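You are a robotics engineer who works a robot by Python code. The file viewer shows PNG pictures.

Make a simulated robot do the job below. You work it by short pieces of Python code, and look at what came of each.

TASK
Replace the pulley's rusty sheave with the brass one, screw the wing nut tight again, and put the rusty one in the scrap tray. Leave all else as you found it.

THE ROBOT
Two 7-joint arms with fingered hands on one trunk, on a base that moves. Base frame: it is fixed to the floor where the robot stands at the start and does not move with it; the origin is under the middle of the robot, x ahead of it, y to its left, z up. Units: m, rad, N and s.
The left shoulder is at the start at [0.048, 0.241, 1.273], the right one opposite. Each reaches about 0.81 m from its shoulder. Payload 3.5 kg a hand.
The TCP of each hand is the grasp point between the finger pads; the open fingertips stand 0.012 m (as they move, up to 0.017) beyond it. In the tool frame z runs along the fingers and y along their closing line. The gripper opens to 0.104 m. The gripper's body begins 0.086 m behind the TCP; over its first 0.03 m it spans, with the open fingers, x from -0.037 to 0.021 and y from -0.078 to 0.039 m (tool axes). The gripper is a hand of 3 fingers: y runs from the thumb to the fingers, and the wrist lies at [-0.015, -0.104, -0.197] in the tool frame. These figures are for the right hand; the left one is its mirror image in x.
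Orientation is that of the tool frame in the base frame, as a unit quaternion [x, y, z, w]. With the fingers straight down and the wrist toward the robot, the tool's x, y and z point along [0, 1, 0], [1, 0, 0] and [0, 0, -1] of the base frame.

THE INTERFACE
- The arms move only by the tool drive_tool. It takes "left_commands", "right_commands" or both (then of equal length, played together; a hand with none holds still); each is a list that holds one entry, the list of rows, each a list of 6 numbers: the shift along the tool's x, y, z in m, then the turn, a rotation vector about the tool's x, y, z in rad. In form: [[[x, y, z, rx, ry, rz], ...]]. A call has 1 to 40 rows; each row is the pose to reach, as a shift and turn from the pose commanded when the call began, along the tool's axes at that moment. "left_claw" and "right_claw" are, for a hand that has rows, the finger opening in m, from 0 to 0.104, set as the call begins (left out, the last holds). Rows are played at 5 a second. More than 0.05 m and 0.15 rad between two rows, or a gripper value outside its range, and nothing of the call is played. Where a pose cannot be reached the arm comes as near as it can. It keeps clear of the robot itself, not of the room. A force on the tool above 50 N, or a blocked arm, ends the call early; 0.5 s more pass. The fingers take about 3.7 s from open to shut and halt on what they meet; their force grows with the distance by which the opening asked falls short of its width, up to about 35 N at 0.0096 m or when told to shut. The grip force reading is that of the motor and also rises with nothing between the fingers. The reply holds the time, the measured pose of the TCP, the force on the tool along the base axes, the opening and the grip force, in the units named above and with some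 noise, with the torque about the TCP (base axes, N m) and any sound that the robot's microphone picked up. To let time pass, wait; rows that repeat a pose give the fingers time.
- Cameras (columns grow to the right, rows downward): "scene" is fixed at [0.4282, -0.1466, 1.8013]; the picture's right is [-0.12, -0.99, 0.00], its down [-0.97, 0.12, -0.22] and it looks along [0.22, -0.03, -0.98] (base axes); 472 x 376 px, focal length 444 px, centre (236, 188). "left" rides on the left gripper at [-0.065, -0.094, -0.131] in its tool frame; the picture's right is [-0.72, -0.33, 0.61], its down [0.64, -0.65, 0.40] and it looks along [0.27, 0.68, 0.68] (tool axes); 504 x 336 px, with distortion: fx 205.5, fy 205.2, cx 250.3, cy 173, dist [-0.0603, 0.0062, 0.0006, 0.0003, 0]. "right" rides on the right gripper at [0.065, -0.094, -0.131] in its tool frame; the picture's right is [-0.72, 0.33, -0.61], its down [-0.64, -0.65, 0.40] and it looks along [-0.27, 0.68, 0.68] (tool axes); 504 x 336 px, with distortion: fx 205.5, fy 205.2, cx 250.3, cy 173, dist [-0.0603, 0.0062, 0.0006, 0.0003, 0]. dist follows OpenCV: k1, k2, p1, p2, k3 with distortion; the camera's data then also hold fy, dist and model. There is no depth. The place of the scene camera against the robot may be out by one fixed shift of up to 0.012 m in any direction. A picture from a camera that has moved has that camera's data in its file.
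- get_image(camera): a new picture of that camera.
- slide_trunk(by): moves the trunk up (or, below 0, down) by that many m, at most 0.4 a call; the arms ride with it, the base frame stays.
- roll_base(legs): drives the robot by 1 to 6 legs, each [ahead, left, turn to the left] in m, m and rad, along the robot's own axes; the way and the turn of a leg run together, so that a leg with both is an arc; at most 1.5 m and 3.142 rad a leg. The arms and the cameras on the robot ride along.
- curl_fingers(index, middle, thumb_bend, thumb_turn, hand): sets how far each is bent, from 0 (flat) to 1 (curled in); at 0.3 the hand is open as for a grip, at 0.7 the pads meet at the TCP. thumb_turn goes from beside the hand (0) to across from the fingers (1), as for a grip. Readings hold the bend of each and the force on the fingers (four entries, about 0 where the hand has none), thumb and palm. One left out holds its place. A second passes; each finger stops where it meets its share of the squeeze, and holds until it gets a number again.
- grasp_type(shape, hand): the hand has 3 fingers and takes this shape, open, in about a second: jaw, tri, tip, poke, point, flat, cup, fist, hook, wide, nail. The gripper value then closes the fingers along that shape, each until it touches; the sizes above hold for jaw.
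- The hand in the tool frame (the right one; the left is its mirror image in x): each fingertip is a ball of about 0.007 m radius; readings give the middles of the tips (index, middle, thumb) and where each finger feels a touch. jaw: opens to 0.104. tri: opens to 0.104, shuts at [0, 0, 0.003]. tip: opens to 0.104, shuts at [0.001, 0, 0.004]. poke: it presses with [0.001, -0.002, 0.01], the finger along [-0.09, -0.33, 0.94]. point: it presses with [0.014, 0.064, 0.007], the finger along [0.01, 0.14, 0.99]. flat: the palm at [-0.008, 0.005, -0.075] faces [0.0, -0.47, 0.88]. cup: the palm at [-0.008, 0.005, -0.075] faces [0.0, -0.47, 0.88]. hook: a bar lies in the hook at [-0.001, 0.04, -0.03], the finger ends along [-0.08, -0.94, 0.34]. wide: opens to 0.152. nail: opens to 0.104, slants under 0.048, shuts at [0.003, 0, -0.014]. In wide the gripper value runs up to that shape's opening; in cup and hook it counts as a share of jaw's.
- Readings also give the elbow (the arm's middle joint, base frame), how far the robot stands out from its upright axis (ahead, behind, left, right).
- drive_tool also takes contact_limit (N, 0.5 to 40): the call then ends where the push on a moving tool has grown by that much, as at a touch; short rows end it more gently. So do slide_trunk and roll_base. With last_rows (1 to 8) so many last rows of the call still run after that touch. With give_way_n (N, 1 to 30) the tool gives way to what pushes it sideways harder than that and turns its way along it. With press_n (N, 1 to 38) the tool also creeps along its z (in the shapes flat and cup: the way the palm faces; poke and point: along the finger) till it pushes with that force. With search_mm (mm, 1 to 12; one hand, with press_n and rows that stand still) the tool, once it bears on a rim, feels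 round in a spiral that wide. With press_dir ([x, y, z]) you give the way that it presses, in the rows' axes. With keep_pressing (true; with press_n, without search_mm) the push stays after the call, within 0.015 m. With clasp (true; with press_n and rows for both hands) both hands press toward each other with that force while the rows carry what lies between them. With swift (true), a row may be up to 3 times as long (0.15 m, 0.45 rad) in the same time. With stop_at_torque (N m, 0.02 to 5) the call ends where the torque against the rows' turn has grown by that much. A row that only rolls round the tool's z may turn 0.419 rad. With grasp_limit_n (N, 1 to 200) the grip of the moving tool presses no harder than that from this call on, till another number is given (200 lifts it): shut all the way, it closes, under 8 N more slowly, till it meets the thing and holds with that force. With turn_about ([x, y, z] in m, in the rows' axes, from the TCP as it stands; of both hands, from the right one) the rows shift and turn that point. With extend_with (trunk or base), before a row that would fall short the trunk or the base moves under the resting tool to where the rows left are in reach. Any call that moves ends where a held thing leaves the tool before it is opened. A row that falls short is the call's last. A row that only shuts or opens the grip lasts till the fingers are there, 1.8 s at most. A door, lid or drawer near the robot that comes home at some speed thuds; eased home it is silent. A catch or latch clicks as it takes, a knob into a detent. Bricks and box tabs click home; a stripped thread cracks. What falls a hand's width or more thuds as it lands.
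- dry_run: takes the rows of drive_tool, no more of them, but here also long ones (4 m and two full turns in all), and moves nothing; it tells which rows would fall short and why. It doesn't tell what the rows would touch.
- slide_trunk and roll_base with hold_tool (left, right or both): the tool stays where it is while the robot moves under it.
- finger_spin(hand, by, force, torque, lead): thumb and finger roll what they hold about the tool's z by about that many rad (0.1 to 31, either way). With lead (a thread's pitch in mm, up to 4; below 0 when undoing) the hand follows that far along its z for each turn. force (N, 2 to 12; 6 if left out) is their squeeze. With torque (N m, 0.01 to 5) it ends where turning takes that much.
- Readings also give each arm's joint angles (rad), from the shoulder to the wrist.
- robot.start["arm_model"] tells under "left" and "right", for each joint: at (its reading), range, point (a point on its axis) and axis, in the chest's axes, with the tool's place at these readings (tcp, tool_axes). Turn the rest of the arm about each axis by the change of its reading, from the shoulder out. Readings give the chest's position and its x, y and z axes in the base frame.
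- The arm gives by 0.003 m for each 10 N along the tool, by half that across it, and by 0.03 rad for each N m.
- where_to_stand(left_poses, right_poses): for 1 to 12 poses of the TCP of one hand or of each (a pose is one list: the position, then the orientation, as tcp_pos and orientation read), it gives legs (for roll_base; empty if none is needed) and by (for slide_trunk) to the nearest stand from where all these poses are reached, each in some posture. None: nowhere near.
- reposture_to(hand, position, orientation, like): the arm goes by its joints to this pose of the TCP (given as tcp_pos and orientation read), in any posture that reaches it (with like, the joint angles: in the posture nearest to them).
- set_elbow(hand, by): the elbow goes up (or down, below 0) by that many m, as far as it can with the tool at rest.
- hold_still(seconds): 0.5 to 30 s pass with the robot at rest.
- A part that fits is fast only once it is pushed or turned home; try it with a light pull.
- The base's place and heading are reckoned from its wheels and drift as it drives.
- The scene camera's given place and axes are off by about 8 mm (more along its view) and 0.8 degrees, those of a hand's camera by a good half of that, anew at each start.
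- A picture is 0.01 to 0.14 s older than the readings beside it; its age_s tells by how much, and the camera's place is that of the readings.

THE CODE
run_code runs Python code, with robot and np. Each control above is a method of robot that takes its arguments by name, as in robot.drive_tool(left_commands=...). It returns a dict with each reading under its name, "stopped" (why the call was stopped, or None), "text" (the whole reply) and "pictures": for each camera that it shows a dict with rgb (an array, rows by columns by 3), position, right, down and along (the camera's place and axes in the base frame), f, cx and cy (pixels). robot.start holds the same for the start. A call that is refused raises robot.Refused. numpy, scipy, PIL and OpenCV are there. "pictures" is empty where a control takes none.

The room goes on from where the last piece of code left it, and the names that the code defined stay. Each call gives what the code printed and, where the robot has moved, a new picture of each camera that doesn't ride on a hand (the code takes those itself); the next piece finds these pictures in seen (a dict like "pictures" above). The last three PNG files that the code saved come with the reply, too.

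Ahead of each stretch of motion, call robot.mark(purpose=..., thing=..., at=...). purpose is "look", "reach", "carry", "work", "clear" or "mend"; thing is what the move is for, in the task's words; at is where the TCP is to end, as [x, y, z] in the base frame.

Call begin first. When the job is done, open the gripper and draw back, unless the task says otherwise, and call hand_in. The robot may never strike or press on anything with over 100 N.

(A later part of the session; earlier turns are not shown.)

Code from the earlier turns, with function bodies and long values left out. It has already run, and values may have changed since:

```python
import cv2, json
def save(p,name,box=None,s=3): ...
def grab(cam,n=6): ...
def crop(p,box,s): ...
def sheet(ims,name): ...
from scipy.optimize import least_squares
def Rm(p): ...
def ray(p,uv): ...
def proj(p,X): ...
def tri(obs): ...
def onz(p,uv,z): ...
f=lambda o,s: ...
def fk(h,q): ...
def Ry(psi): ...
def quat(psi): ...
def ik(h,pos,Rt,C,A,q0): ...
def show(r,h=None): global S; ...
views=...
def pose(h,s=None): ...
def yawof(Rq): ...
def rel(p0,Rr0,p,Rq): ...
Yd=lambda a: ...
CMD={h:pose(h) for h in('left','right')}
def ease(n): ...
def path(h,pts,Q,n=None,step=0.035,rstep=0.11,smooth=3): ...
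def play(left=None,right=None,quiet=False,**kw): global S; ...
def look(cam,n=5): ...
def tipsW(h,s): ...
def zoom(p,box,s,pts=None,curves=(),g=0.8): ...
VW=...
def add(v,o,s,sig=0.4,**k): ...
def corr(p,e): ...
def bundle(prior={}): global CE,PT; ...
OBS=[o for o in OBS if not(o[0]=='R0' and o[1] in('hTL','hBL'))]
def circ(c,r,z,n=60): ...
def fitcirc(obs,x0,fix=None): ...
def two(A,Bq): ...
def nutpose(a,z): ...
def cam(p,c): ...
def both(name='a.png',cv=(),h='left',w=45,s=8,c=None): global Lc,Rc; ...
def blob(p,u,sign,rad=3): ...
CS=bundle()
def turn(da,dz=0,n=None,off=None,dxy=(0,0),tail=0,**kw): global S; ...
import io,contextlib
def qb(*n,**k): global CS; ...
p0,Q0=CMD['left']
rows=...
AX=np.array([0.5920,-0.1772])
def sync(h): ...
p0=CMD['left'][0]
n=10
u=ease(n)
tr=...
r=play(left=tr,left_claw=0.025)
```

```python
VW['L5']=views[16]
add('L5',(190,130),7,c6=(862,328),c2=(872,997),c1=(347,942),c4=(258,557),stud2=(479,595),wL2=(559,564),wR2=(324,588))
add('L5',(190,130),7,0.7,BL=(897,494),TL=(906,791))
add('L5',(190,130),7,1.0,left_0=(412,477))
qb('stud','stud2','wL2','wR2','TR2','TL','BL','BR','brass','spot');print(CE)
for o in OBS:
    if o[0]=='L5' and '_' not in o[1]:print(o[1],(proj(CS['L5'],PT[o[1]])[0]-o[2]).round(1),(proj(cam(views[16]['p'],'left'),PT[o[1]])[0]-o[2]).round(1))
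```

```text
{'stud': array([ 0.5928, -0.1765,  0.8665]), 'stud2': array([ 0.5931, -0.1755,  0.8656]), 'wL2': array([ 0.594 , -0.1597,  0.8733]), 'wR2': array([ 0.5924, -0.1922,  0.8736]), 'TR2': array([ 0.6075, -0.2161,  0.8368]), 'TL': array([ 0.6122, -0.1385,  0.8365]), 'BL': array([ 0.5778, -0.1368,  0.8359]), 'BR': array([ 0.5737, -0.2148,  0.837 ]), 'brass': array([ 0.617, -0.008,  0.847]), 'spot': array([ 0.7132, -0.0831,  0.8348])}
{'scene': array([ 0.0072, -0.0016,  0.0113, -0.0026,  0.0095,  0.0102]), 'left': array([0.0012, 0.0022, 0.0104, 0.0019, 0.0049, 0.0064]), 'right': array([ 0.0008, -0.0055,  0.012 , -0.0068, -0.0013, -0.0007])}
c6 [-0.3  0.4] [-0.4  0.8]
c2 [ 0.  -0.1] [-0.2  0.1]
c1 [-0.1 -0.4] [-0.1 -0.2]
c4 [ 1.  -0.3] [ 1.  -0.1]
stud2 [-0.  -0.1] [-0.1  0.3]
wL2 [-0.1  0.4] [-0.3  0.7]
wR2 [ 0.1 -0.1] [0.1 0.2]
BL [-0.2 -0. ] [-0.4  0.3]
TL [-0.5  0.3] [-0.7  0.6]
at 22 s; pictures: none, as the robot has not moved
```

```python
AX=np.array([0.5930,-0.1760])
CMD['left']=(CMD['left'][0]+[0.0012,0.0002,0.0005],CMD['left'][1])
robot.mark(purpose='work',thing='wing nut',at=[0.593,-0.176,0.87])
r=play(left=[(np.r_[AX,0.8698],Yd(-150))]*3,left_claw=0.0,grasp_limit_n=6)
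print(r.get('left_touch'))
r=turn(45,n=6,stop_at_torque=0.5)
both(w=55,s=6)
```

```text
t 23.0 stopped None
left [0.5938, -0.1758, 0.8703] yaw -150.0 z [ 0.004 -0.   ] F [-1.0, 0.1, 0.7] M [0.0, -0.03, 0.0] gap 0.0111 grip 6.3
   ff [5.2, 0.1, 0.0, 0.1, 4.5, 0.1] tips [[-0.0005, 0.0138, 0.0039], [0.0091, -0.0037, -0.0489], [0.0001, -0.0128, 0.0035]]
[[0.0004, 0.0089, 0.0048], None, [-0.001, -0.0065, 0.003]]
t 24.6 stopped None
left [0.5914, -0.1778, 0.8709] yaw -105.4 z [-0.006 -0.001] F [-4.4, 0.9, -0.1] M [0.0, 0.08, -0.36] gap 0.0084 grip 5.9
   ff [16.6, 0.1, 0.1, 0.0, 13.1, 0.0] tips [[-0.0011, 0.0116, 0.0043], [0.0078, -0.002, -0.0593], [0.0058, -0.0141, 0.0037]]
   touch [[0.0022, 0.0109, 0.0048], None, [0.0011, -0.0133, -0.0011]] R [0.5691, -0.4102, 0.9408] base [0.2101, -0.1432, 0.002] chest [0.2363, -0.142, 1.2731] allow [2.269, -0.175]
box (200, 163, 310, 273) view 20
box (48, 1, 158, 111) view 20
at 25 s; pictures: scene, a.png
```

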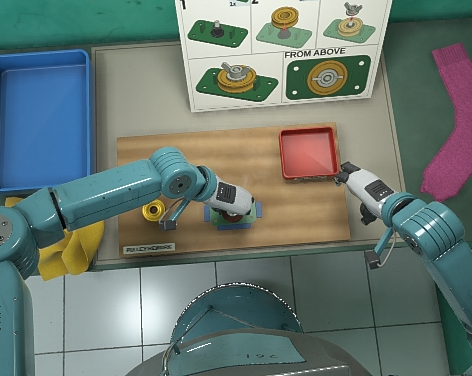

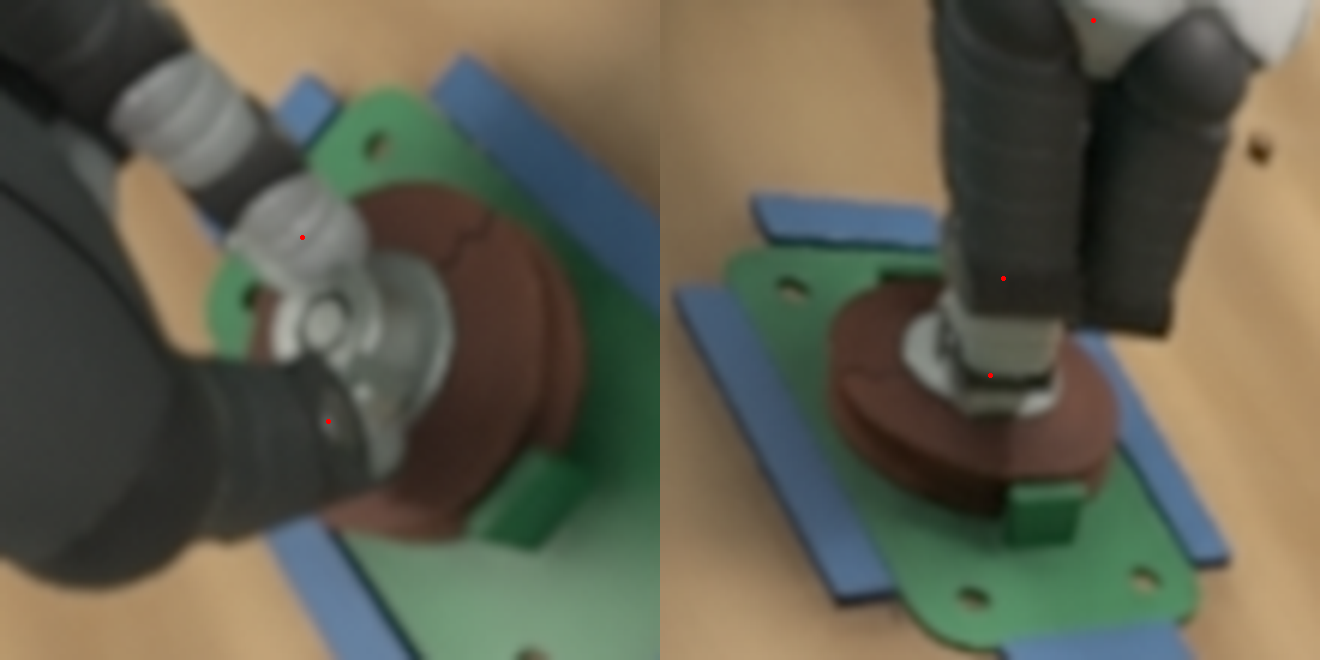

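```python
r=turn(20,n=4,stop_at_torque=0.25,dxy=(-0.0005,0))
both(w=55,s=6)
```

```text
t 26.0 stopped None
left [0.5947, -0.1772, 0.8706] yaw -84.8 z [ 0.002 -0.004] F [-0.6, 0.0, 2.1] M [-0.01, 0.01, -0.06] gap 0.0082 grip 6.0
   ff [8.3, 0.1, 0.1, 0.1, 8.1, 0.0] tips [[0.0, 0.0128, 0.0051], [0.0078, -0.002, -0.0593], [-0.0001, -0.0144, 0.0029]]
   touch [[-0.0004, 0.0092, 0.0041], None, [-0.0009, -0.0083, 0.0031]] R [0.5696, -0.4102, 0.9408] base [0.2102, -0.1432, 0.002] chest [0.2368, -0.142, 1.2733] allow [2.618, -2.094]
box (201, 159, 311, 269) view 22
box (47, 1, 157, 111) view 22
at 26 s; pictures: scene, a.png
```

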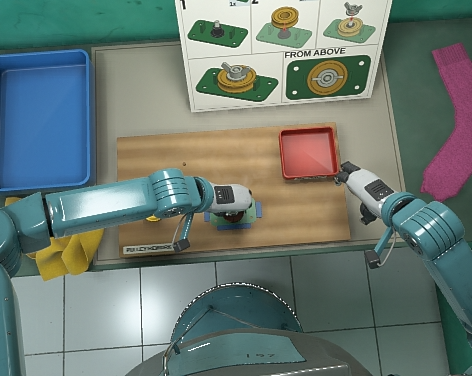

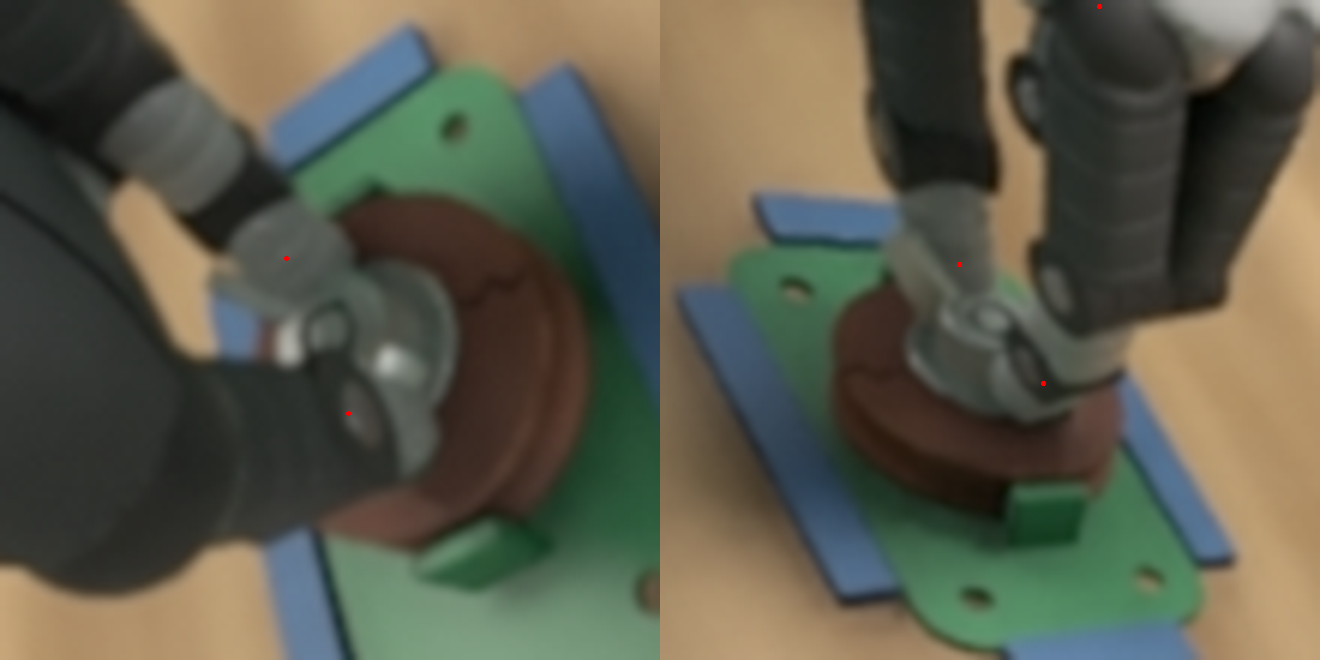

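```python
r=turn(120,dz=0.0006,n=8,stop_at_torque=0.3,dxy=(0.0003,0.0005))
print(r['left_joint angles'])
both(w=55,s=6)
```

```text
t 28.0 stopped None
left [0.5927, -0.1756, 0.8717] yaw 34.8 z [0. 0.] F [-0.3, -1.3, 0.5] M [0.0, -0.04, -0.05] gap 0.0083 grip 6.4
   ff [7.7, 0.1, 0.0, 0.1, 7.8, 0.1] tips [[0.0, 0.0128, 0.0051], [0.0078, -0.002, -0.0593], [-0.0013, -0.0135, 0.0031]]
   touch [[-0.0003, 0.009, 0.0053], None, [-0.0007, -0.0091, 0.0031]] R [0.5696, -0.4103, 0.9407] base [0.2101, -0.1432, 0.002] chest [0.2382, -0.1419, 1.2729] allow [2.094, 0.0]
[0.806, -0.054, -1.426, 1.576, 0.112, -2.0, 1.932]
box (201, 158, 311, 268) view 24
box (47, 1, 157, 111) view 24
at 28 s; pictures: scene, a.png
```

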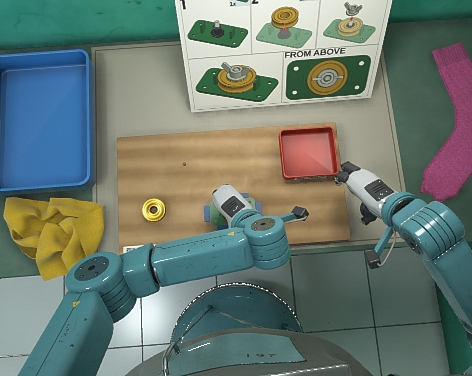

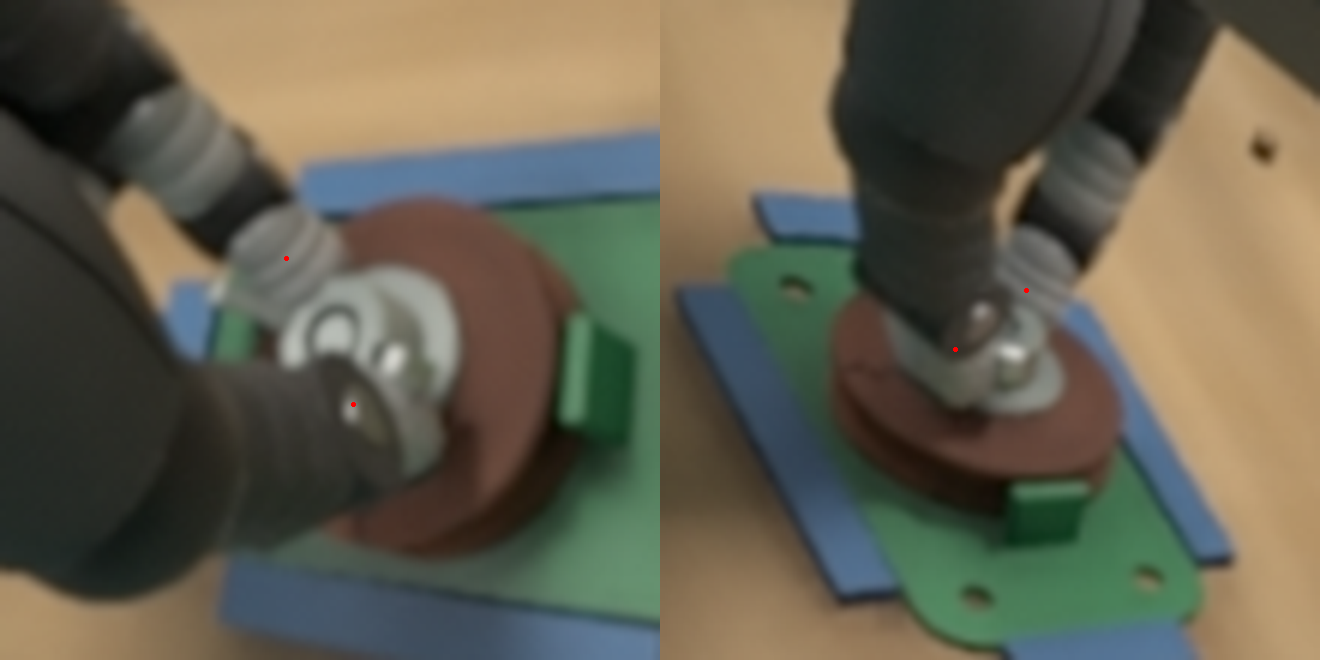

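```python
def back(a1,z,gap=0.046,xy=None):
    p0,Q0=CMD['left'];a0=yawof(Q0);n=10;u=np.r_[0.004,0.02,0.02+0.98*ease(n)]
    p1=np.r_[AX if xy is None else xy,z]
    return play(left=[(p0+(p1-p0)*x,Yd(a0+(a1-a0)*x)) for x in u],left_claw=gap)
def stroke(a1,dz,xy=None,tail=0,**kw):
    p0,Q0=CMD['left'];a0=yawof(Q0);n=int(np.ceil(abs(a1-a0)/18));u=np.r_[0,ease(n),[1]*tail]
    p1=np.r_[p0[:2] if xy is None else xy,p0[2]+dz]
    r=play(left=[(p0+(p1-p0)*x,Yd(a0+(a1-a0)*x)) for x in u],left_claw=0.0,**kw)
    print('   touch',r.get('left_touch'),'mean',r.get('left_mean force'),'cmd',CMD['left'][0])
    ex=[l for l in r['text'].split('\n') if not l.startswith(('t:','left_','right','trunk','robot x','stands','chest','left joints'))]
    if ex:print('   >>',ex)
    return r
def nutcv(h,ang,c=None):
    c=AX if c is None else c
    d=np.array([np.cos(np.radians(ang)),np.sin(np.radians(ang))])
    w=[np.array([np.r_[c+s*d*r,z+h] for r,z in[(.0085,.8665),(.0163,.8735),(.0195,.869),(.0085,.858)]]) for s in(1,-1)]
    return [circ(c,.0087,.8665+h),circ(c,.0134,.8558+h),circ(c,.0248,.853)]+w
print(CMD['left'][0])
r=back(-156,0.8708)
both('l.png',cv=nutcv(0.001,68))
r=stroke(30,0.0012,stop_at_torque=0.3)
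both(cv=nutcv(0.002,68))
```

```text
[ 0.5928 -0.1755  0.8704]
t 31.3 stopped None
left [0.5926, -0.176, 0.8725] yaw -156.1 z [ 0.003 -0.002] F [-0.5, 0.7, 0.2] M [-0.01, 0.0, 0.0] gap 0.0465 grip 0.1
   ff [0.0, 0.0, 0.0, 0.0, 0.1, 0.0] tips [[-0.0002, 0.0298, 0.0039], [0.009, -0.0047, -0.0483], [-0.0001, -0.0312, 0.0032]]
box (212, 170, 302, 260) view 26
box (57, 11, 147, 101) view 26
t 35.9 stopped None
left [0.5925, -0.1759, 0.873] yaw 30.2 z [0.003 0.001] F [-1.8, -0.2, 0.5] M [-0.01, 0.01, -0.08] gap 0.0134 grip 2.6
   ff [3.6, 0.0, 0.0, 0.0, 5.7, 0.1] tips [[-0.0002, 0.0133, 0.0038], [0.0096, -0.0037, -0.0585], [0.0001, -0.0139, 0.0025]]
   touch [[0.001, 0.0091, 0.0043], None, [-0.0012, -0.0096, 0.0024]] mean None cmd [ 0.593 -0.176  0.872]
box (212, 170, 302, 260) view 28
box (57, 11, 147, 101) view 28
at 36 s; pictures: scene, l.png, a.png
```

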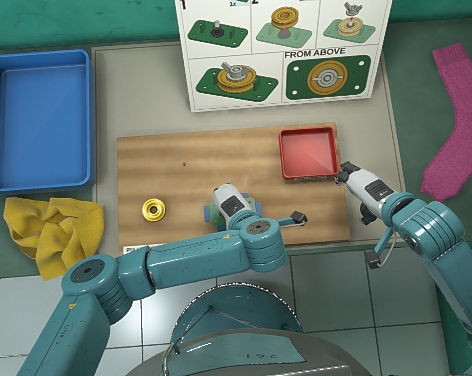

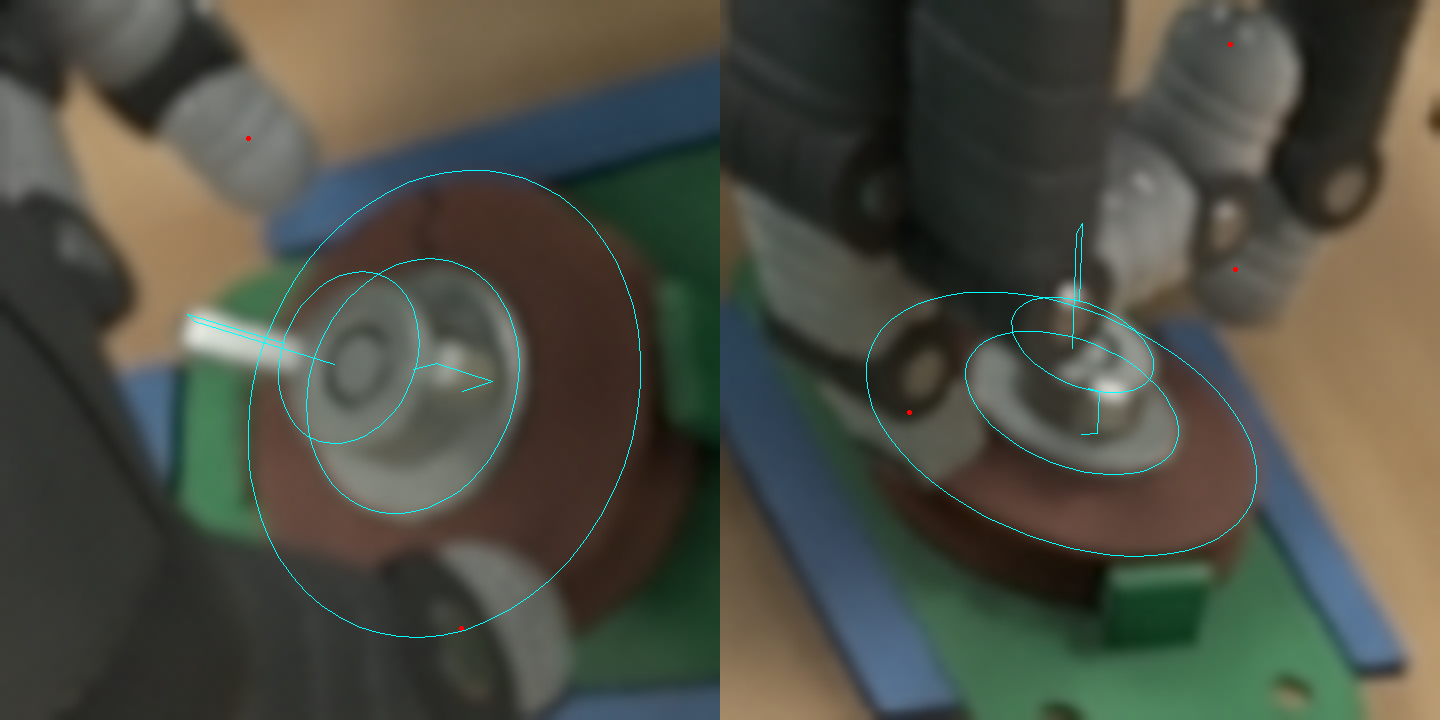

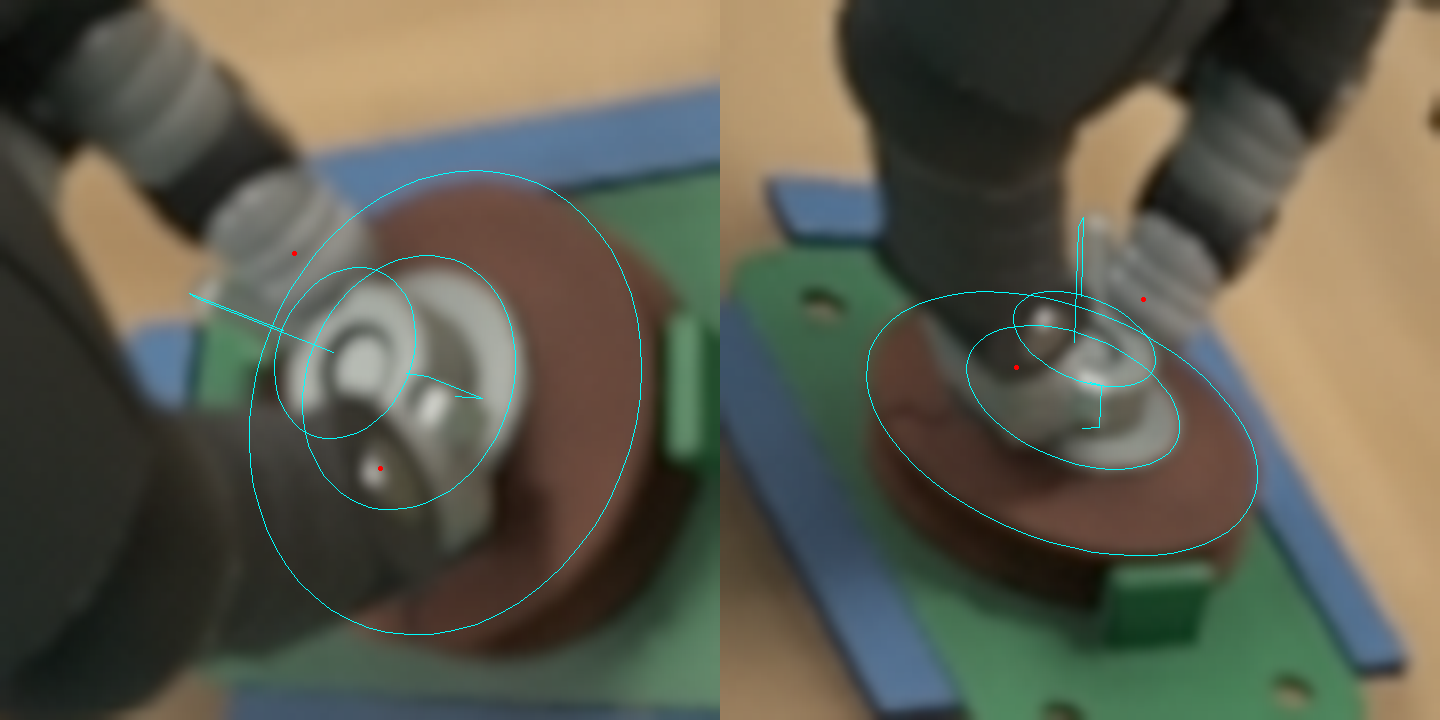

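```python
from scipy.ndimage import map_coordinates as mc
def edgepts(p,img,c,r,z,angs,sign,span=0.003):
    out=[]
    for a in np.radians(angs):
        rr=r+np.linspace(-span,span,41);X=np.c_[c[0]+rr*np.cos(a),c[1]+rr*np.sin(a),np.full(41,z)];u=proj(p,X)
        v=mc(img,[u[:,1]-.5,u[:,0]-.5],order=3);g=np.gradient(v)*sign;w=np.clip(g-0.6*g.max(),0,None)
        out.append((u*w[:,None]).sum(0)/(w.sum()+1e-12))
    return np.array(out)
def redness(p):
    I=p['rgb']+1;return (I[...,0]-I[...,1])/(I[...,0]+I[...,1])
def robfit(p,U,x0,free):
    x0=np.array(x0,float)
    def res(y):
        x=x0.copy();x[free]=y;return [np.linalg.norm(onz(p,u,x[2])[:2]-x[:2])-x[3] for u in U]
    s=least_squares(res,x0[free],x_scale=1e-3,loss='cauchy',f_scale=2e-4);x0[free]=s.x;return x0,np.median(np.abs(s.fun))
# nut height: flange edge against the sheave's rim, in the left camera at the start of a stroke
def nuth(v,h0):
    p=cam(v['p'],'left');a=yawof(pose('left',v['S'])[1]);I=redness(p)
    U=edgepts(p,I,AX,.0248,.853,a+np.arange(-75,-20,4),-1)
    U2=edgepts(p,I,AX,.0248,.839,a+np.arange(-190,-160,4),-1);U3=edgepts(p,I,AX,.0248,.839,a+np.arange(-100,-80,4),-1)
    s=least_squares(lambda c:[np.linalg.norm(onz(p,u,z)[:2]-c)-.0248 for UU,z in((U,.853),(U2,.839),(U3,.839)) for u in UU],AX,x_scale=1e-3,loss='cauchy',f_scale=3e-4)
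    V=edgepts(p,I,s.x,.0134,.8558+h0,a+np.arange(-200,-60,6),1)
    x,e=robfit(p,V,[*s.x,.8558+h0,.0134],[2]);return s.x,round(x[2]-.8558,4),round(e,5)
print(nuth(views[16],0),nuth(views[24],.0005))
NS=2;starts=[24]
for i in range(2):
    r=back(-158,CMD['left'][0][2]-(0.0012 if i==0 else 0))
    both('l.png');starts.append(len(views)-2);print('NS',NS,nuth(views[-2],NS*.0007))
    r=stroke(30,0.0007,stop_at_torque=0.3,grasp_limit_n=8);NS+=1
    if r['stopped']:break
both(cv=nutcv(0.0025,62))
```

```text
(array([ 0.5924, -0.1761]), np.float64(-0.0013), np.float64(0.00014)) (array([ 0.5935, -0.1757]), np.float64(-0.0009), np.float64(7e-05))
t 39.1 stopped None
left [0.5929, -0.1758, 0.8727] yaw -158.2 z [-0.004 -0.002] F [0.0, 0.5, -0.1] M [0.01, 0.0, 0.02] gap 0.0459 grip 0.0
   ff [0.1, 0.1, 0.0, 0.1, 0.2, 0.1] tips [[0.0002, 0.0285, 0.0042], [0.0094, -0.0037, -0.0464], [0.0003, -0.031, 0.003]]
box (211, 170, 301, 260) view 30
box (57, 11, 147, 101) view 30
NS 2 (array([ 0.5942, -0.1763]), np.float64(-0.0014), np.float64(0.00012))
t 43.8 stopped None
left [0.5932, -0.1761, 0.8727] yaw 30.2 z [ 0.003 -0.006] F [-0.7, -1.5, -0.7] M [-0.05, 0.04, -0.02] gap 0.0126 grip 8.1
   ff [7.0, 0.0, 0.1, 0.1, 8.9, 0.1] tips [[-0.0013, 0.0124, 0.003], [0.0077, -0.0021, -0.0578], [0.0003, -0.0136, 0.0033]]
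   touch [[0.0011, 0.0091, 0.0037], None, [-0.0002, -0.0091, 0.0027]] mean None cmd [ 0.593  -0.176   0.8715]
t 46.8 stopped None
left [0.5936, -0.177, 0.871] yaw -158.1 z [-0.001 -0.002] F [-0.2, 0.8, 0.3] M [-0.04, 0.01, -0.01] gap 0.0458 grip 0.0
   ff [0.0, 0.0, 0.0, 0.0, 0.0, 0.0] tips [[-0.0002, 0.0302, 0.0038], [0.0092, -0.0042, -0.0471], [0.0005, -0.0312, 0.0024]]
box (212, 170, 302, 260) view 32
box (57, 11, 147, 101) view 32
NS 3 (array([ 0.5935, -0.1754]), np.float64(-0.0002), np.float64(0.00018))
t 51.5 stopped None
left [0.5924, -0.1765, 0.873] yaw 30.0 z [ 0.007 -0.011] F [-1.6, -0.3, -0.2] M [0.01, 0.02, -0.01] gap 0.0139 grip 7.0
   ff [6.4, 0.0, 0.0, 0.0, 9.1, 0.0] tips [[-0.0013, 0.0134, 0.0037], [0.0083, -0.0014, -0.0584], [0.0002, -0.0142, 0.0039]]
   touch [[-0.0012, 0.0075, 0.0038], None, [-0.0021, -0.0094, 0.0031]] mean None cmd [ 0.593  -0.176   0.8722]
box (213, 172, 303, 262) view 34
box (57, 11, 147, 101) view 34
at 51 s; pictures: scene, l.png, a.png
```

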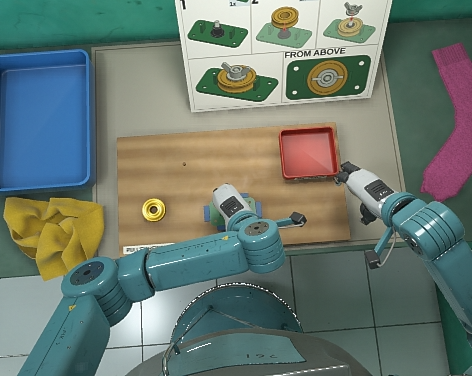

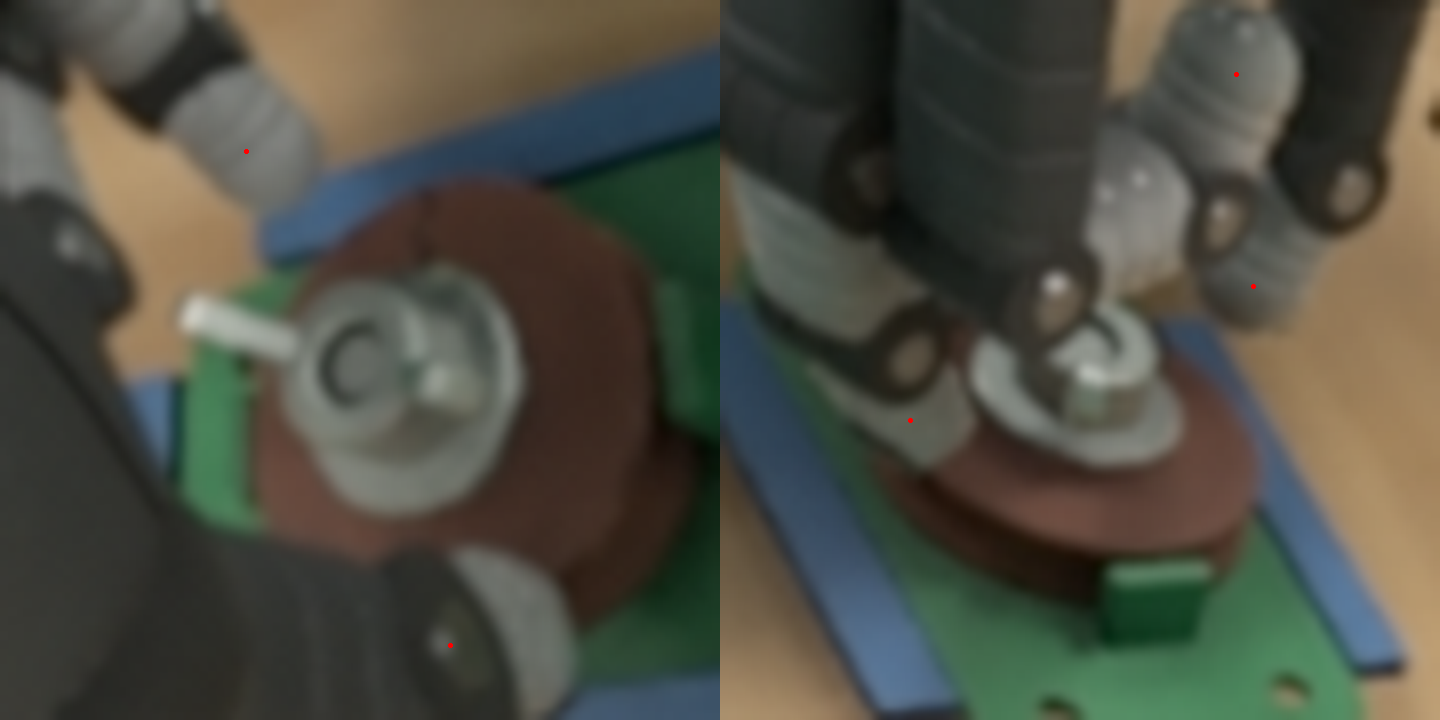

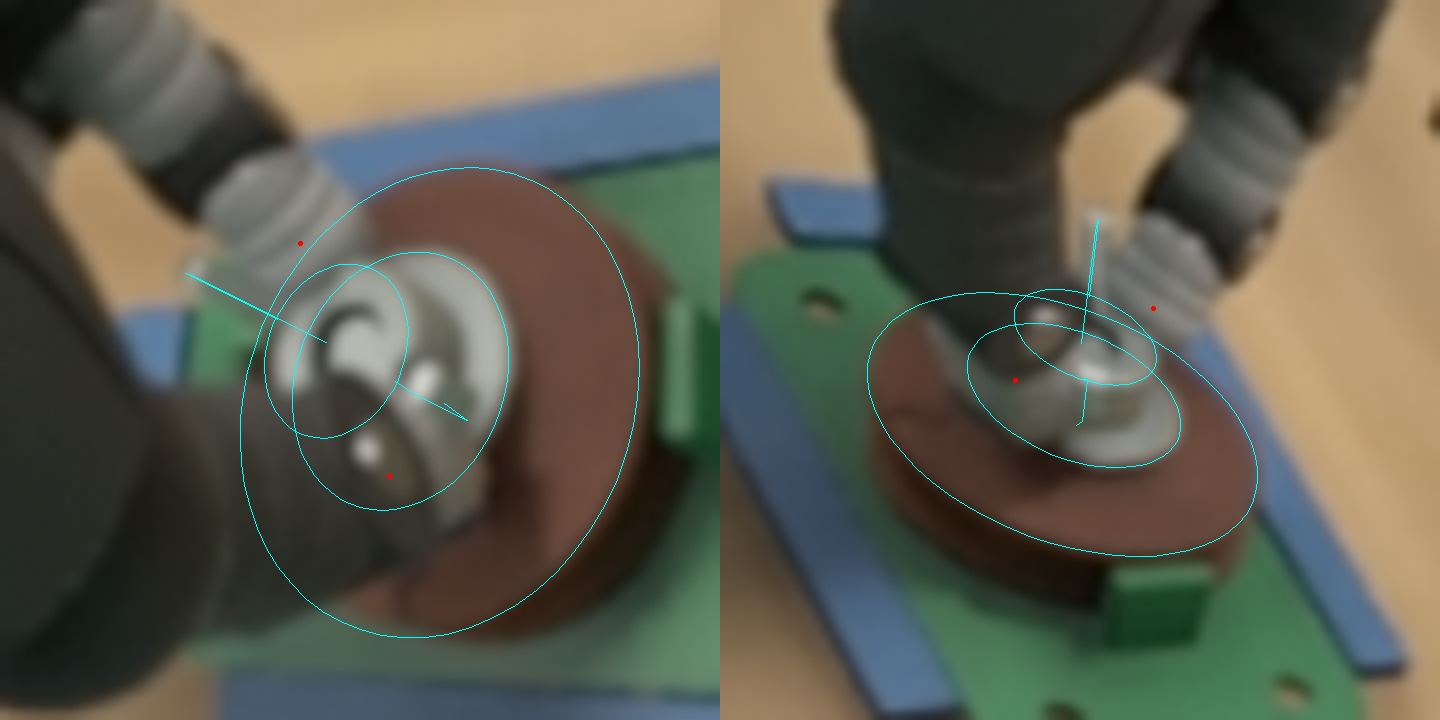

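```python
def nuthR(v,h0):
    p=cam(v['p'],'right');I=redness(p)
    d=blob(p,proj(p,PT['TR2'])[0],-1,2)*0
    ref=views[25]['p']['rgb'].mean(2).astype('float32');g=p['rgb'].mean(2).astype('float32')
    m=np.zeros(g.shape,'uint8');m[80:120,70:148]=1
    w=cv2.findTransformECC(ref,g,np.eye(2,3,dtype='float32'),cv2.MOTION_TRANSLATION,(3,100,1e-6),m,1)[1][:,2]
    q=cam(views[25]['p'],'right');q['cx']+=w[0];q['cy']+=w[1]
    V=edgepts(q,I,AX,.0134,.8558+h0,np.arange(-110,-40,5),1)
    x,e=robfit(q,V,[*AX,.8558+h0,.0134],[2]);return round(1000*(x[2]-.8558),2),w.round(2)
for i,n in[(13,0),(17,0),(23,1),(25,1),(27,2),(29,2),(31,3),(33,4)]:print(i,n,nuthR(views[i],n*.0006))
```

```text
13 0 (np.float64(0.61), array([-0.1 ,  0.05], dtype=float32))
17 0 (np.float64(0.09), array([ 0.25, -0.08], dtype=float32))
23 1 (np.float64(0.79), array([-0.05, -0.16], dtype=float32))
25 1 (np.float64(0.47), array([ 0., -0.], dtype=float32))
27 2 (np.float64(1.27), array([ 0.14, -0.08], dtype=float32))
29 2 (np.float64(1.27), array([-0.  , -0.06], dtype=float32))
31 3 (np.float64(1.44), array([-0.08, -0.25], dtype=float32))
33 4 (np.float64(2.1), array([0.26, 0.11], dtype=float32))
at 51 s; pictures: none, as the robot has not moved
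```

```python
def stroke(a1,dz,xy=None,tail=0,pull=0,**kw):
    p0,Q0=CMD['left'];a0=yawof(Q0);n=int(np.ceil(abs(a1-a0)/18));u=np.r_[0,ease(n)]
    p1=np.r_[p0[:2] if xy is None else xy,p0[2]+dz]
    r=play(left=[(p0+(p1-p0)*x,Yd(a0+(a1-a0)*x)) for x in u]+[(p1+[0,0,pull],Yd(a1))]*tail,left_claw=0.0,**kw)
    print('   touch',r.get('left_touch'),'mean',r.get('left_mean force'),'cmd',CMD['left'][0])
    ex=[l for l in r['text'].split('\n') if not l.startswith(('t:','left_','right','trunk','robot x','stands','chest','left joints'))]
    if ex:print('   >>',ex)
    return r
def undo(k,hp=0.0006):
    global NS
    for i in range(k):
        r=back(-158,0.8688+NS*hp)
        both('l.png');print('NS',NS,'h',nuthR(views[-1],NS*hp))
        r=stroke(30,hp,stop_at_torque=0.3,grasp_limit_n=8,tail=3,pull=0.0015);NS+=1
        both(cv=nutcv(NS*hp,62)[1:3]);print('NS',NS,'h pulled',nuthR(views[-1],NS*hp))
        if r['stopped'] or r['left_mean force'][2]>-0.8:break
undo(2)
```

```text
t 54.6 stopped None
left [0.5941, -0.1765, 0.8734] yaw -158.0 z [-0.005 -0.004] F [-0.5, 0.2, 0.0] M [-0.04, -0.02, 0.02] gap 0.046 grip 0.0
   ff [0.1, 0.1, 0.0, 0.0, 0.0, 0.1] tips [[0.0002, 0.0302, 0.0034], [0.009, -0.0039, -0.0475], [0.0, -0.0315, 0.0028]]
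box (211, 170, 301, 260) view 36
box (57, 11, 147, 101) view 36
NS 4 h (np.float64(1.81), array([-0.02, -0.15], dtype=float32))
t 59.9 stopped None
left [0.5927, -0.1766, 0.8742] yaw 29.7 z [-0.001  0.003] F [-1.3, -0.7, -2.2] M [0.02, -0.01, -0.02] gap 0.0104 grip 7.6
   ff [5.4, 0.0, 0.0, 0.0, 6.6, 0.0] tips [[-0.0018, 0.013, 0.0042], [0.0077, -0.0031, -0.0556], [-0.0008, -0.0147, 0.0037]]
   touch [[-0.0001, 0.0081, 0.0041], None, [-0.0016, -0.0101, 0.0027]] mean [-0.66, -0.4, -2.23] cmd [ 0.593  -0.176   0.8733]
box (214, 171, 304, 261) view 38
box (57, 11, 147, 101) view 38
NS 5 h pulled (np.float64(2.55), array([0.1 , 0.06], dtype=float32))
t 63.0 stopped None
left [0.5939, -0.1758, 0.8726] yaw -158.2 z [-0.004 -0.002] F [0.1, -0.4, 0.3] M [-0.02, -0.01, 0.03] gap 0.0452 grip 0.1
   ff [0.1, 0.0, 0.0, 0.0, 0.0, 0.0] tips [[-0.0001, 0.0298, 0.0038], [0.0086, -0.0038, -0.0479], [0.0003, -0.031, 0.0037]]
box (213, 170, 303, 260) view 40
box (57, 11, 147, 101) view 40
NS 5 h (np.float64(2.18), array([-0.05, -0.26], dtype=float32))
t 68.0 stopped None
left [0.5925, -0.1755, 0.8734] yaw 30.0 z [0.004 0.002] F [-1.7, -0.5, -3.1] M [0.02, -0.02, 0.01] gap 0.0104 grip 7.9
   ff [7.1, 0.1, 0.0, 0.0, 8.7, 0.0] tips [[-0.0016, 0.0117, 0.0042], [0.0083, -0.002, -0.0578], [-0.0011, -0.0138, 0.0033]]
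   touch [[-0.0013, 0.0076, 0.004], None, [-0.001, -0.0085, 0.0033]] mean [-0.74, -0.79, -2.53] cmd [ 0.593  -0.176   0.8739]
box (215, 170, 305, 260) view 42
box (57, 11, 147, 101) view 42
NS 6 h pulled (np.float64(3.12), array([ 0.2 , -0.04], dtype=float32))
at 68 s; pictures: scene, l.png, a.png
```

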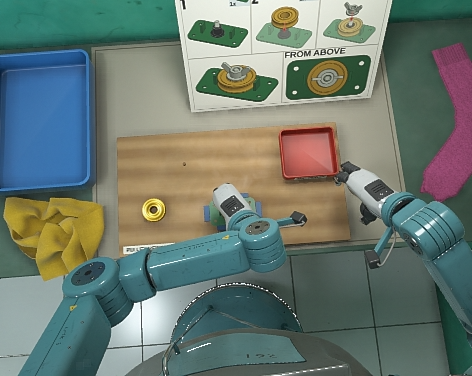

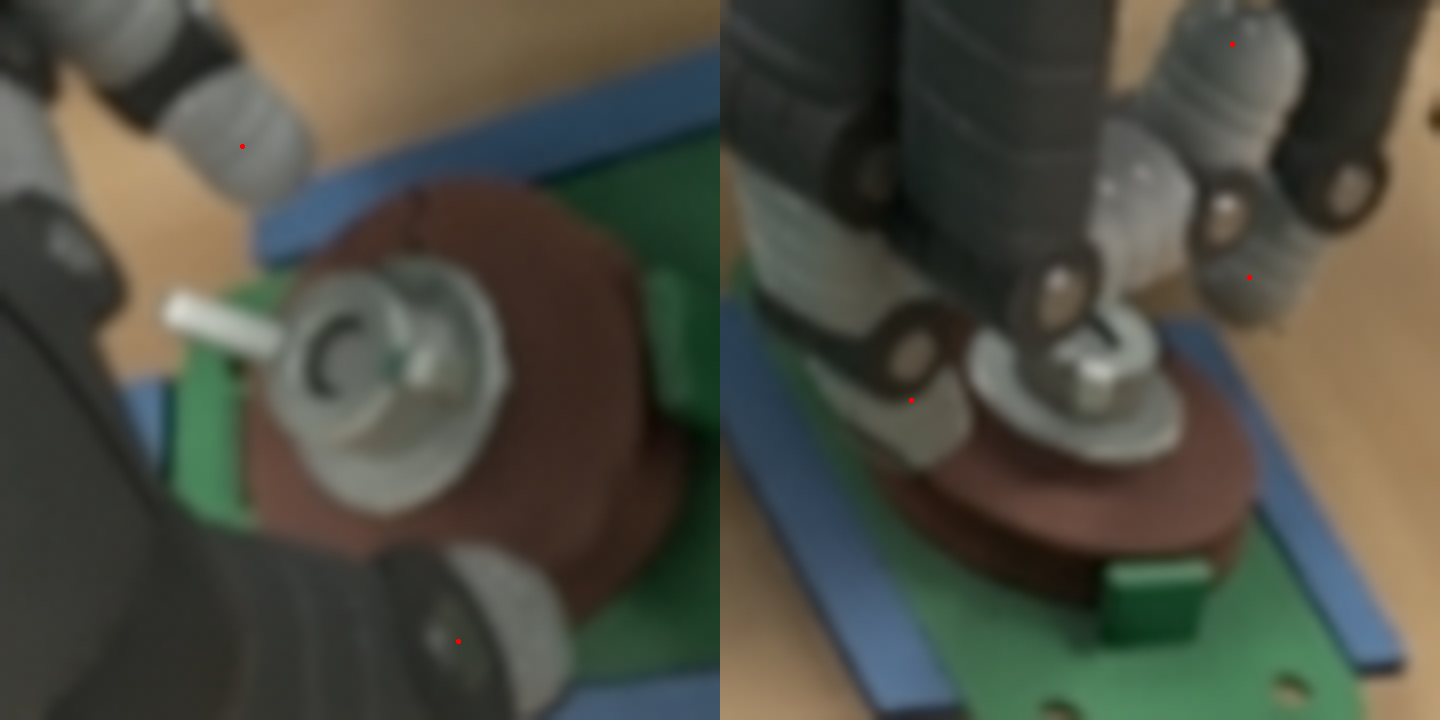

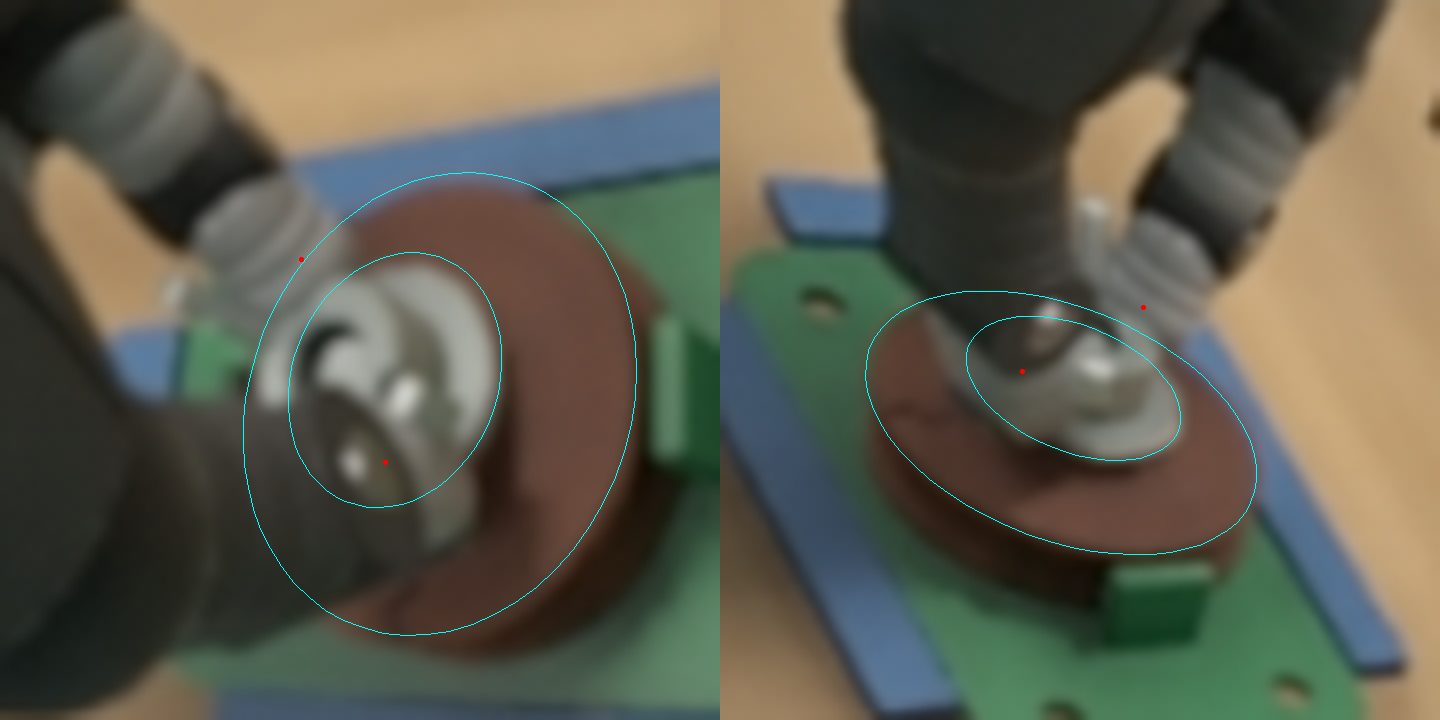

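```python
def quiet(fn,*a,**k):
    b=io.StringIO()
    try:
        with contextlib.redirect_stdout(b): fn(*a,**k)
    finally: print('\n'.join(l for l in b.getvalue().split('\n') if not l.startswith(('box','   ff'))))
quiet(undo,5,0.0005)
```

```text
t 71.1 stopped None
left [0.5922, -0.1759, 0.873] yaw -158.2 z [-0.007 -0.003] F [-0.5, -0.8, -0.1] M [0.0, 0.03, 0.0] gap 0.0422 grip 0.0
NS 6 h (np.float64(2.91), array([-0.05, -0.25], dtype=float32))
t 76.1 stopped None
left [0.5924, -0.1756, 0.8738] yaw 29.8 z [0. 0.] F [-0.9, -0.1, -1.3] M [0.03, -0.01, 0.0] gap 0.0111 grip 4.1
   touch [[-0.001, 0.0087, 0.0035], None, [-0.0023, -0.01, 0.0027]] mean [-1.15, 0.24, -1.64] cmd [ 0.593  -0.176   0.8738]
NS 7 h pulled (np.float64(3.41), array([0.2 , 0.01], dtype=float32))
t 79.4 stopped None
left [0.592, -0.1758, 0.8731] yaw -157.8 z [-0.002 -0.003] F [0.0, -0.2, 0.7] M [0.04, 0.0, -0.02] gap 0.0438 grip 0.0
NS 7 h (np.float64(3.46), array([0.05, 0.01], dtype=float32))
t 84.1 stopped None
left [0.5934, -0.176, 0.8736] yaw 29.8 z [ 0.003 -0.002] F [-1.2, 0.6, -2.5] M [-0.01, 0.04, 0.0] gap 0.0112 grip 7.6
   touch [[-0.0014, 0.0086, 0.0047], None, [-0.0019, -0.0084, 0.0027]] mean [-1.48, -0.29, -2.64] cmd [ 0.593  -0.176   0.8743]
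NS 8 h pulled (np.float64(4.64), array([ 0.13, -0.02], dtype=float32))
t 87.3 stopped None
left [0.5929, -0.1755, 0.8738] yaw -158.0 z [ 0. -0.] F [0.3, 0.3, 0.7] M [-0.04, -0.01, -0.04] gap 0.0451 grip 0.2
NS 8 h (np.float64(4.49), array([0.14, 0.14], dtype=float32))
t 92.2 stopped None
left [0.5944, -0.1756, 0.8746] yaw 29.9 z [0.002 0.003] F [-0.6, 0.4, -1.0] M [0.0, -0.03, -0.02] gap 0.0097 grip 3.4
   touch [[-0.0013, 0.0077, 0.0049], None, [-0.0005, -0.0101, 0.0027]] mean [0.03, -0.23, -0.31] cmd [ 0.593  -0.176   0.8748]
NS 9 h pulled (np.float64(5.0), array([ 0.12, -0.02], dtype=float32))
at 92 s; pictures: scene, l.png, a.png
```

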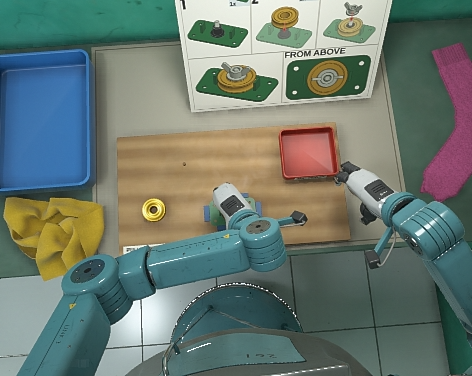

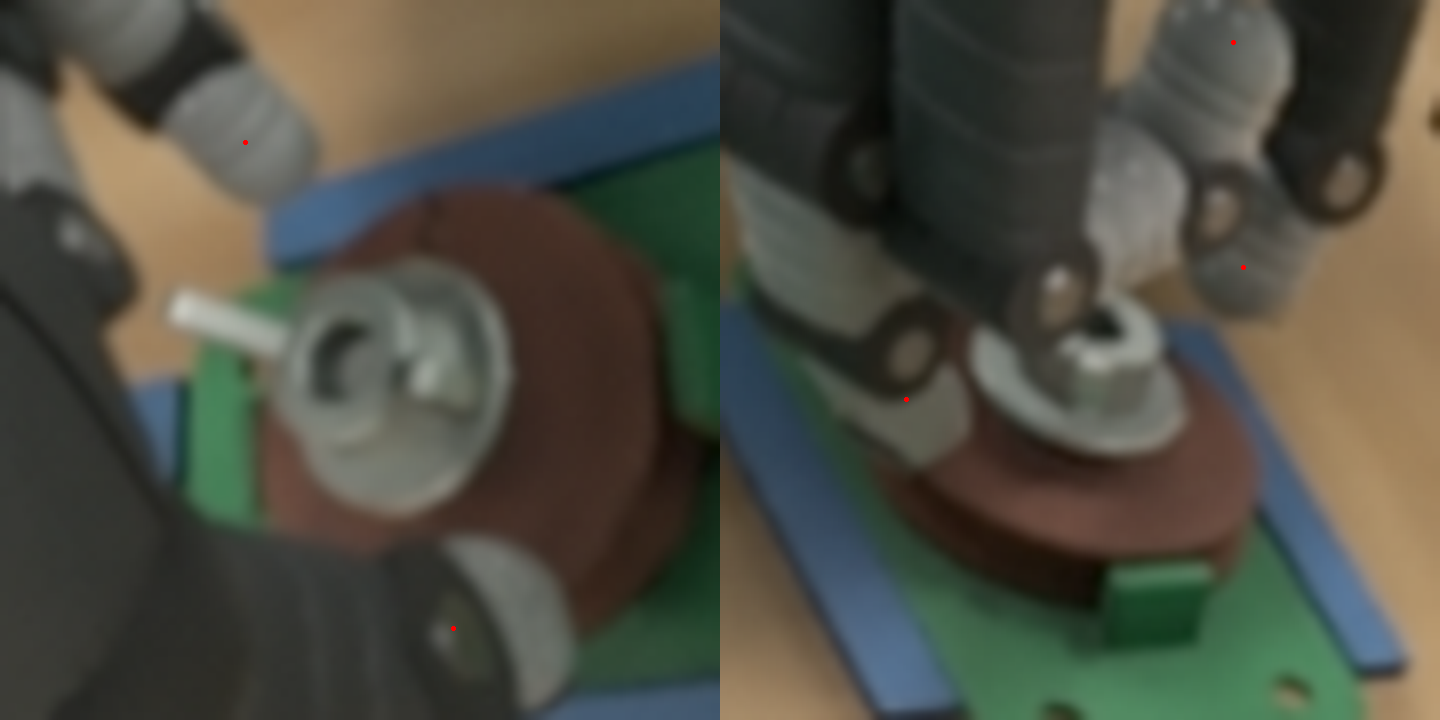

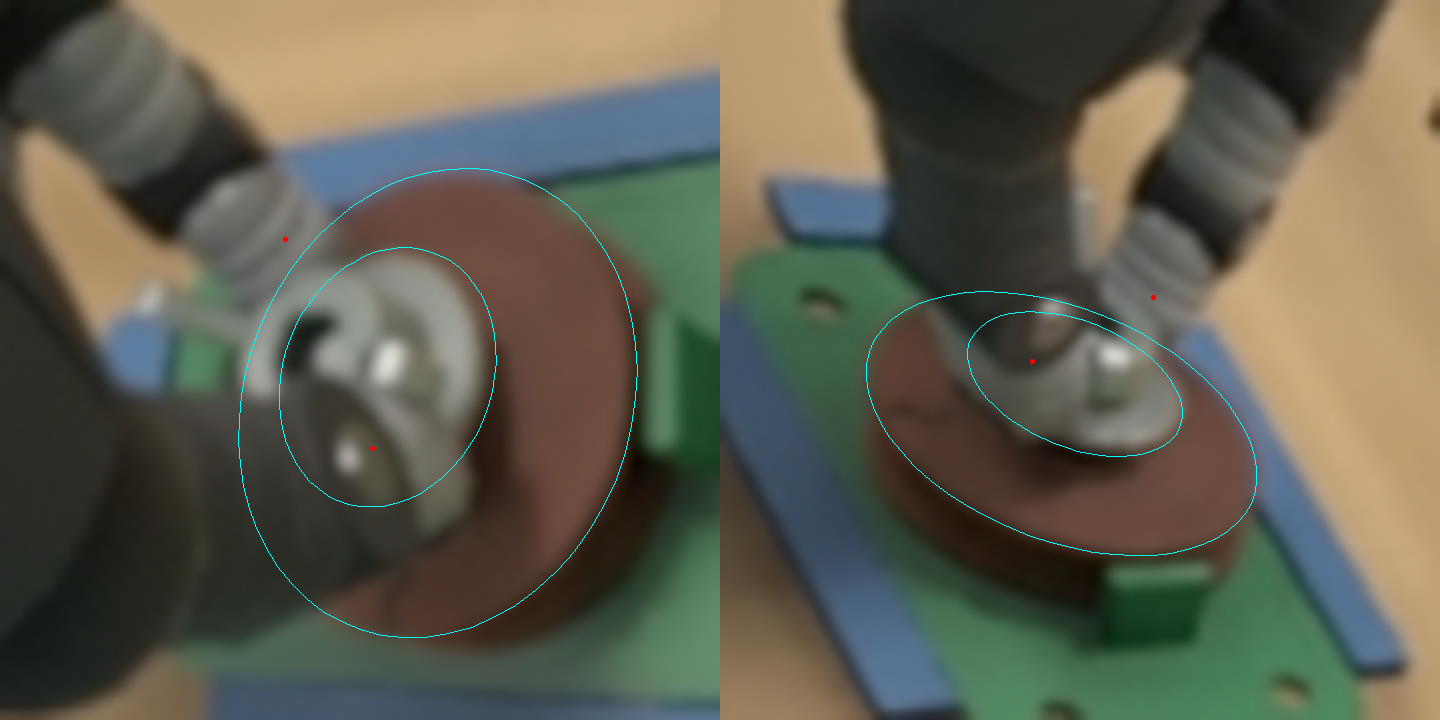

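```python
p0,Q0=CMD['left'];OFFPOSE=(pose('left'),views[-2],views[-1])
r=play(left=[(p0+[0,0,z],Q0) for z in(.0012,.0025,.0025,.0025)])
print(r['left_mean force'],r.get('left_touch'))
both(cv=nutcv(.0075,62)[1:3]);print(nuthR(views[-1],.0065))
```

```text
t 93.2 stopped None
left [0.5945, -0.1752, 0.8775] yaw 29.9 z [0.    0.004] F [0.0, -0.3, 0.0] M [0.01, -0.02, 0.02] gap 0.0108 grip 3.6
   ff [3.9, 0.0, 0.0, 0.0, 4.5, 0.0] tips [[-0.0011, 0.0112, 0.0036], [0.0081, -0.0041, -0.0548], [-0.0004, -0.0157, 0.003]]
[0.17, 0.06, -0.3] [[-0.0006, 0.0071, 0.0044], None, [-0.0001, -0.0102, 0.003]]
box (216, 174, 306, 264) view 56
box (57, 11, 147, 101) view 56
(np.float64(8.01), array([0.08, 0.05], dtype=float32))
at 93 s; pictures: scene, a.png
```

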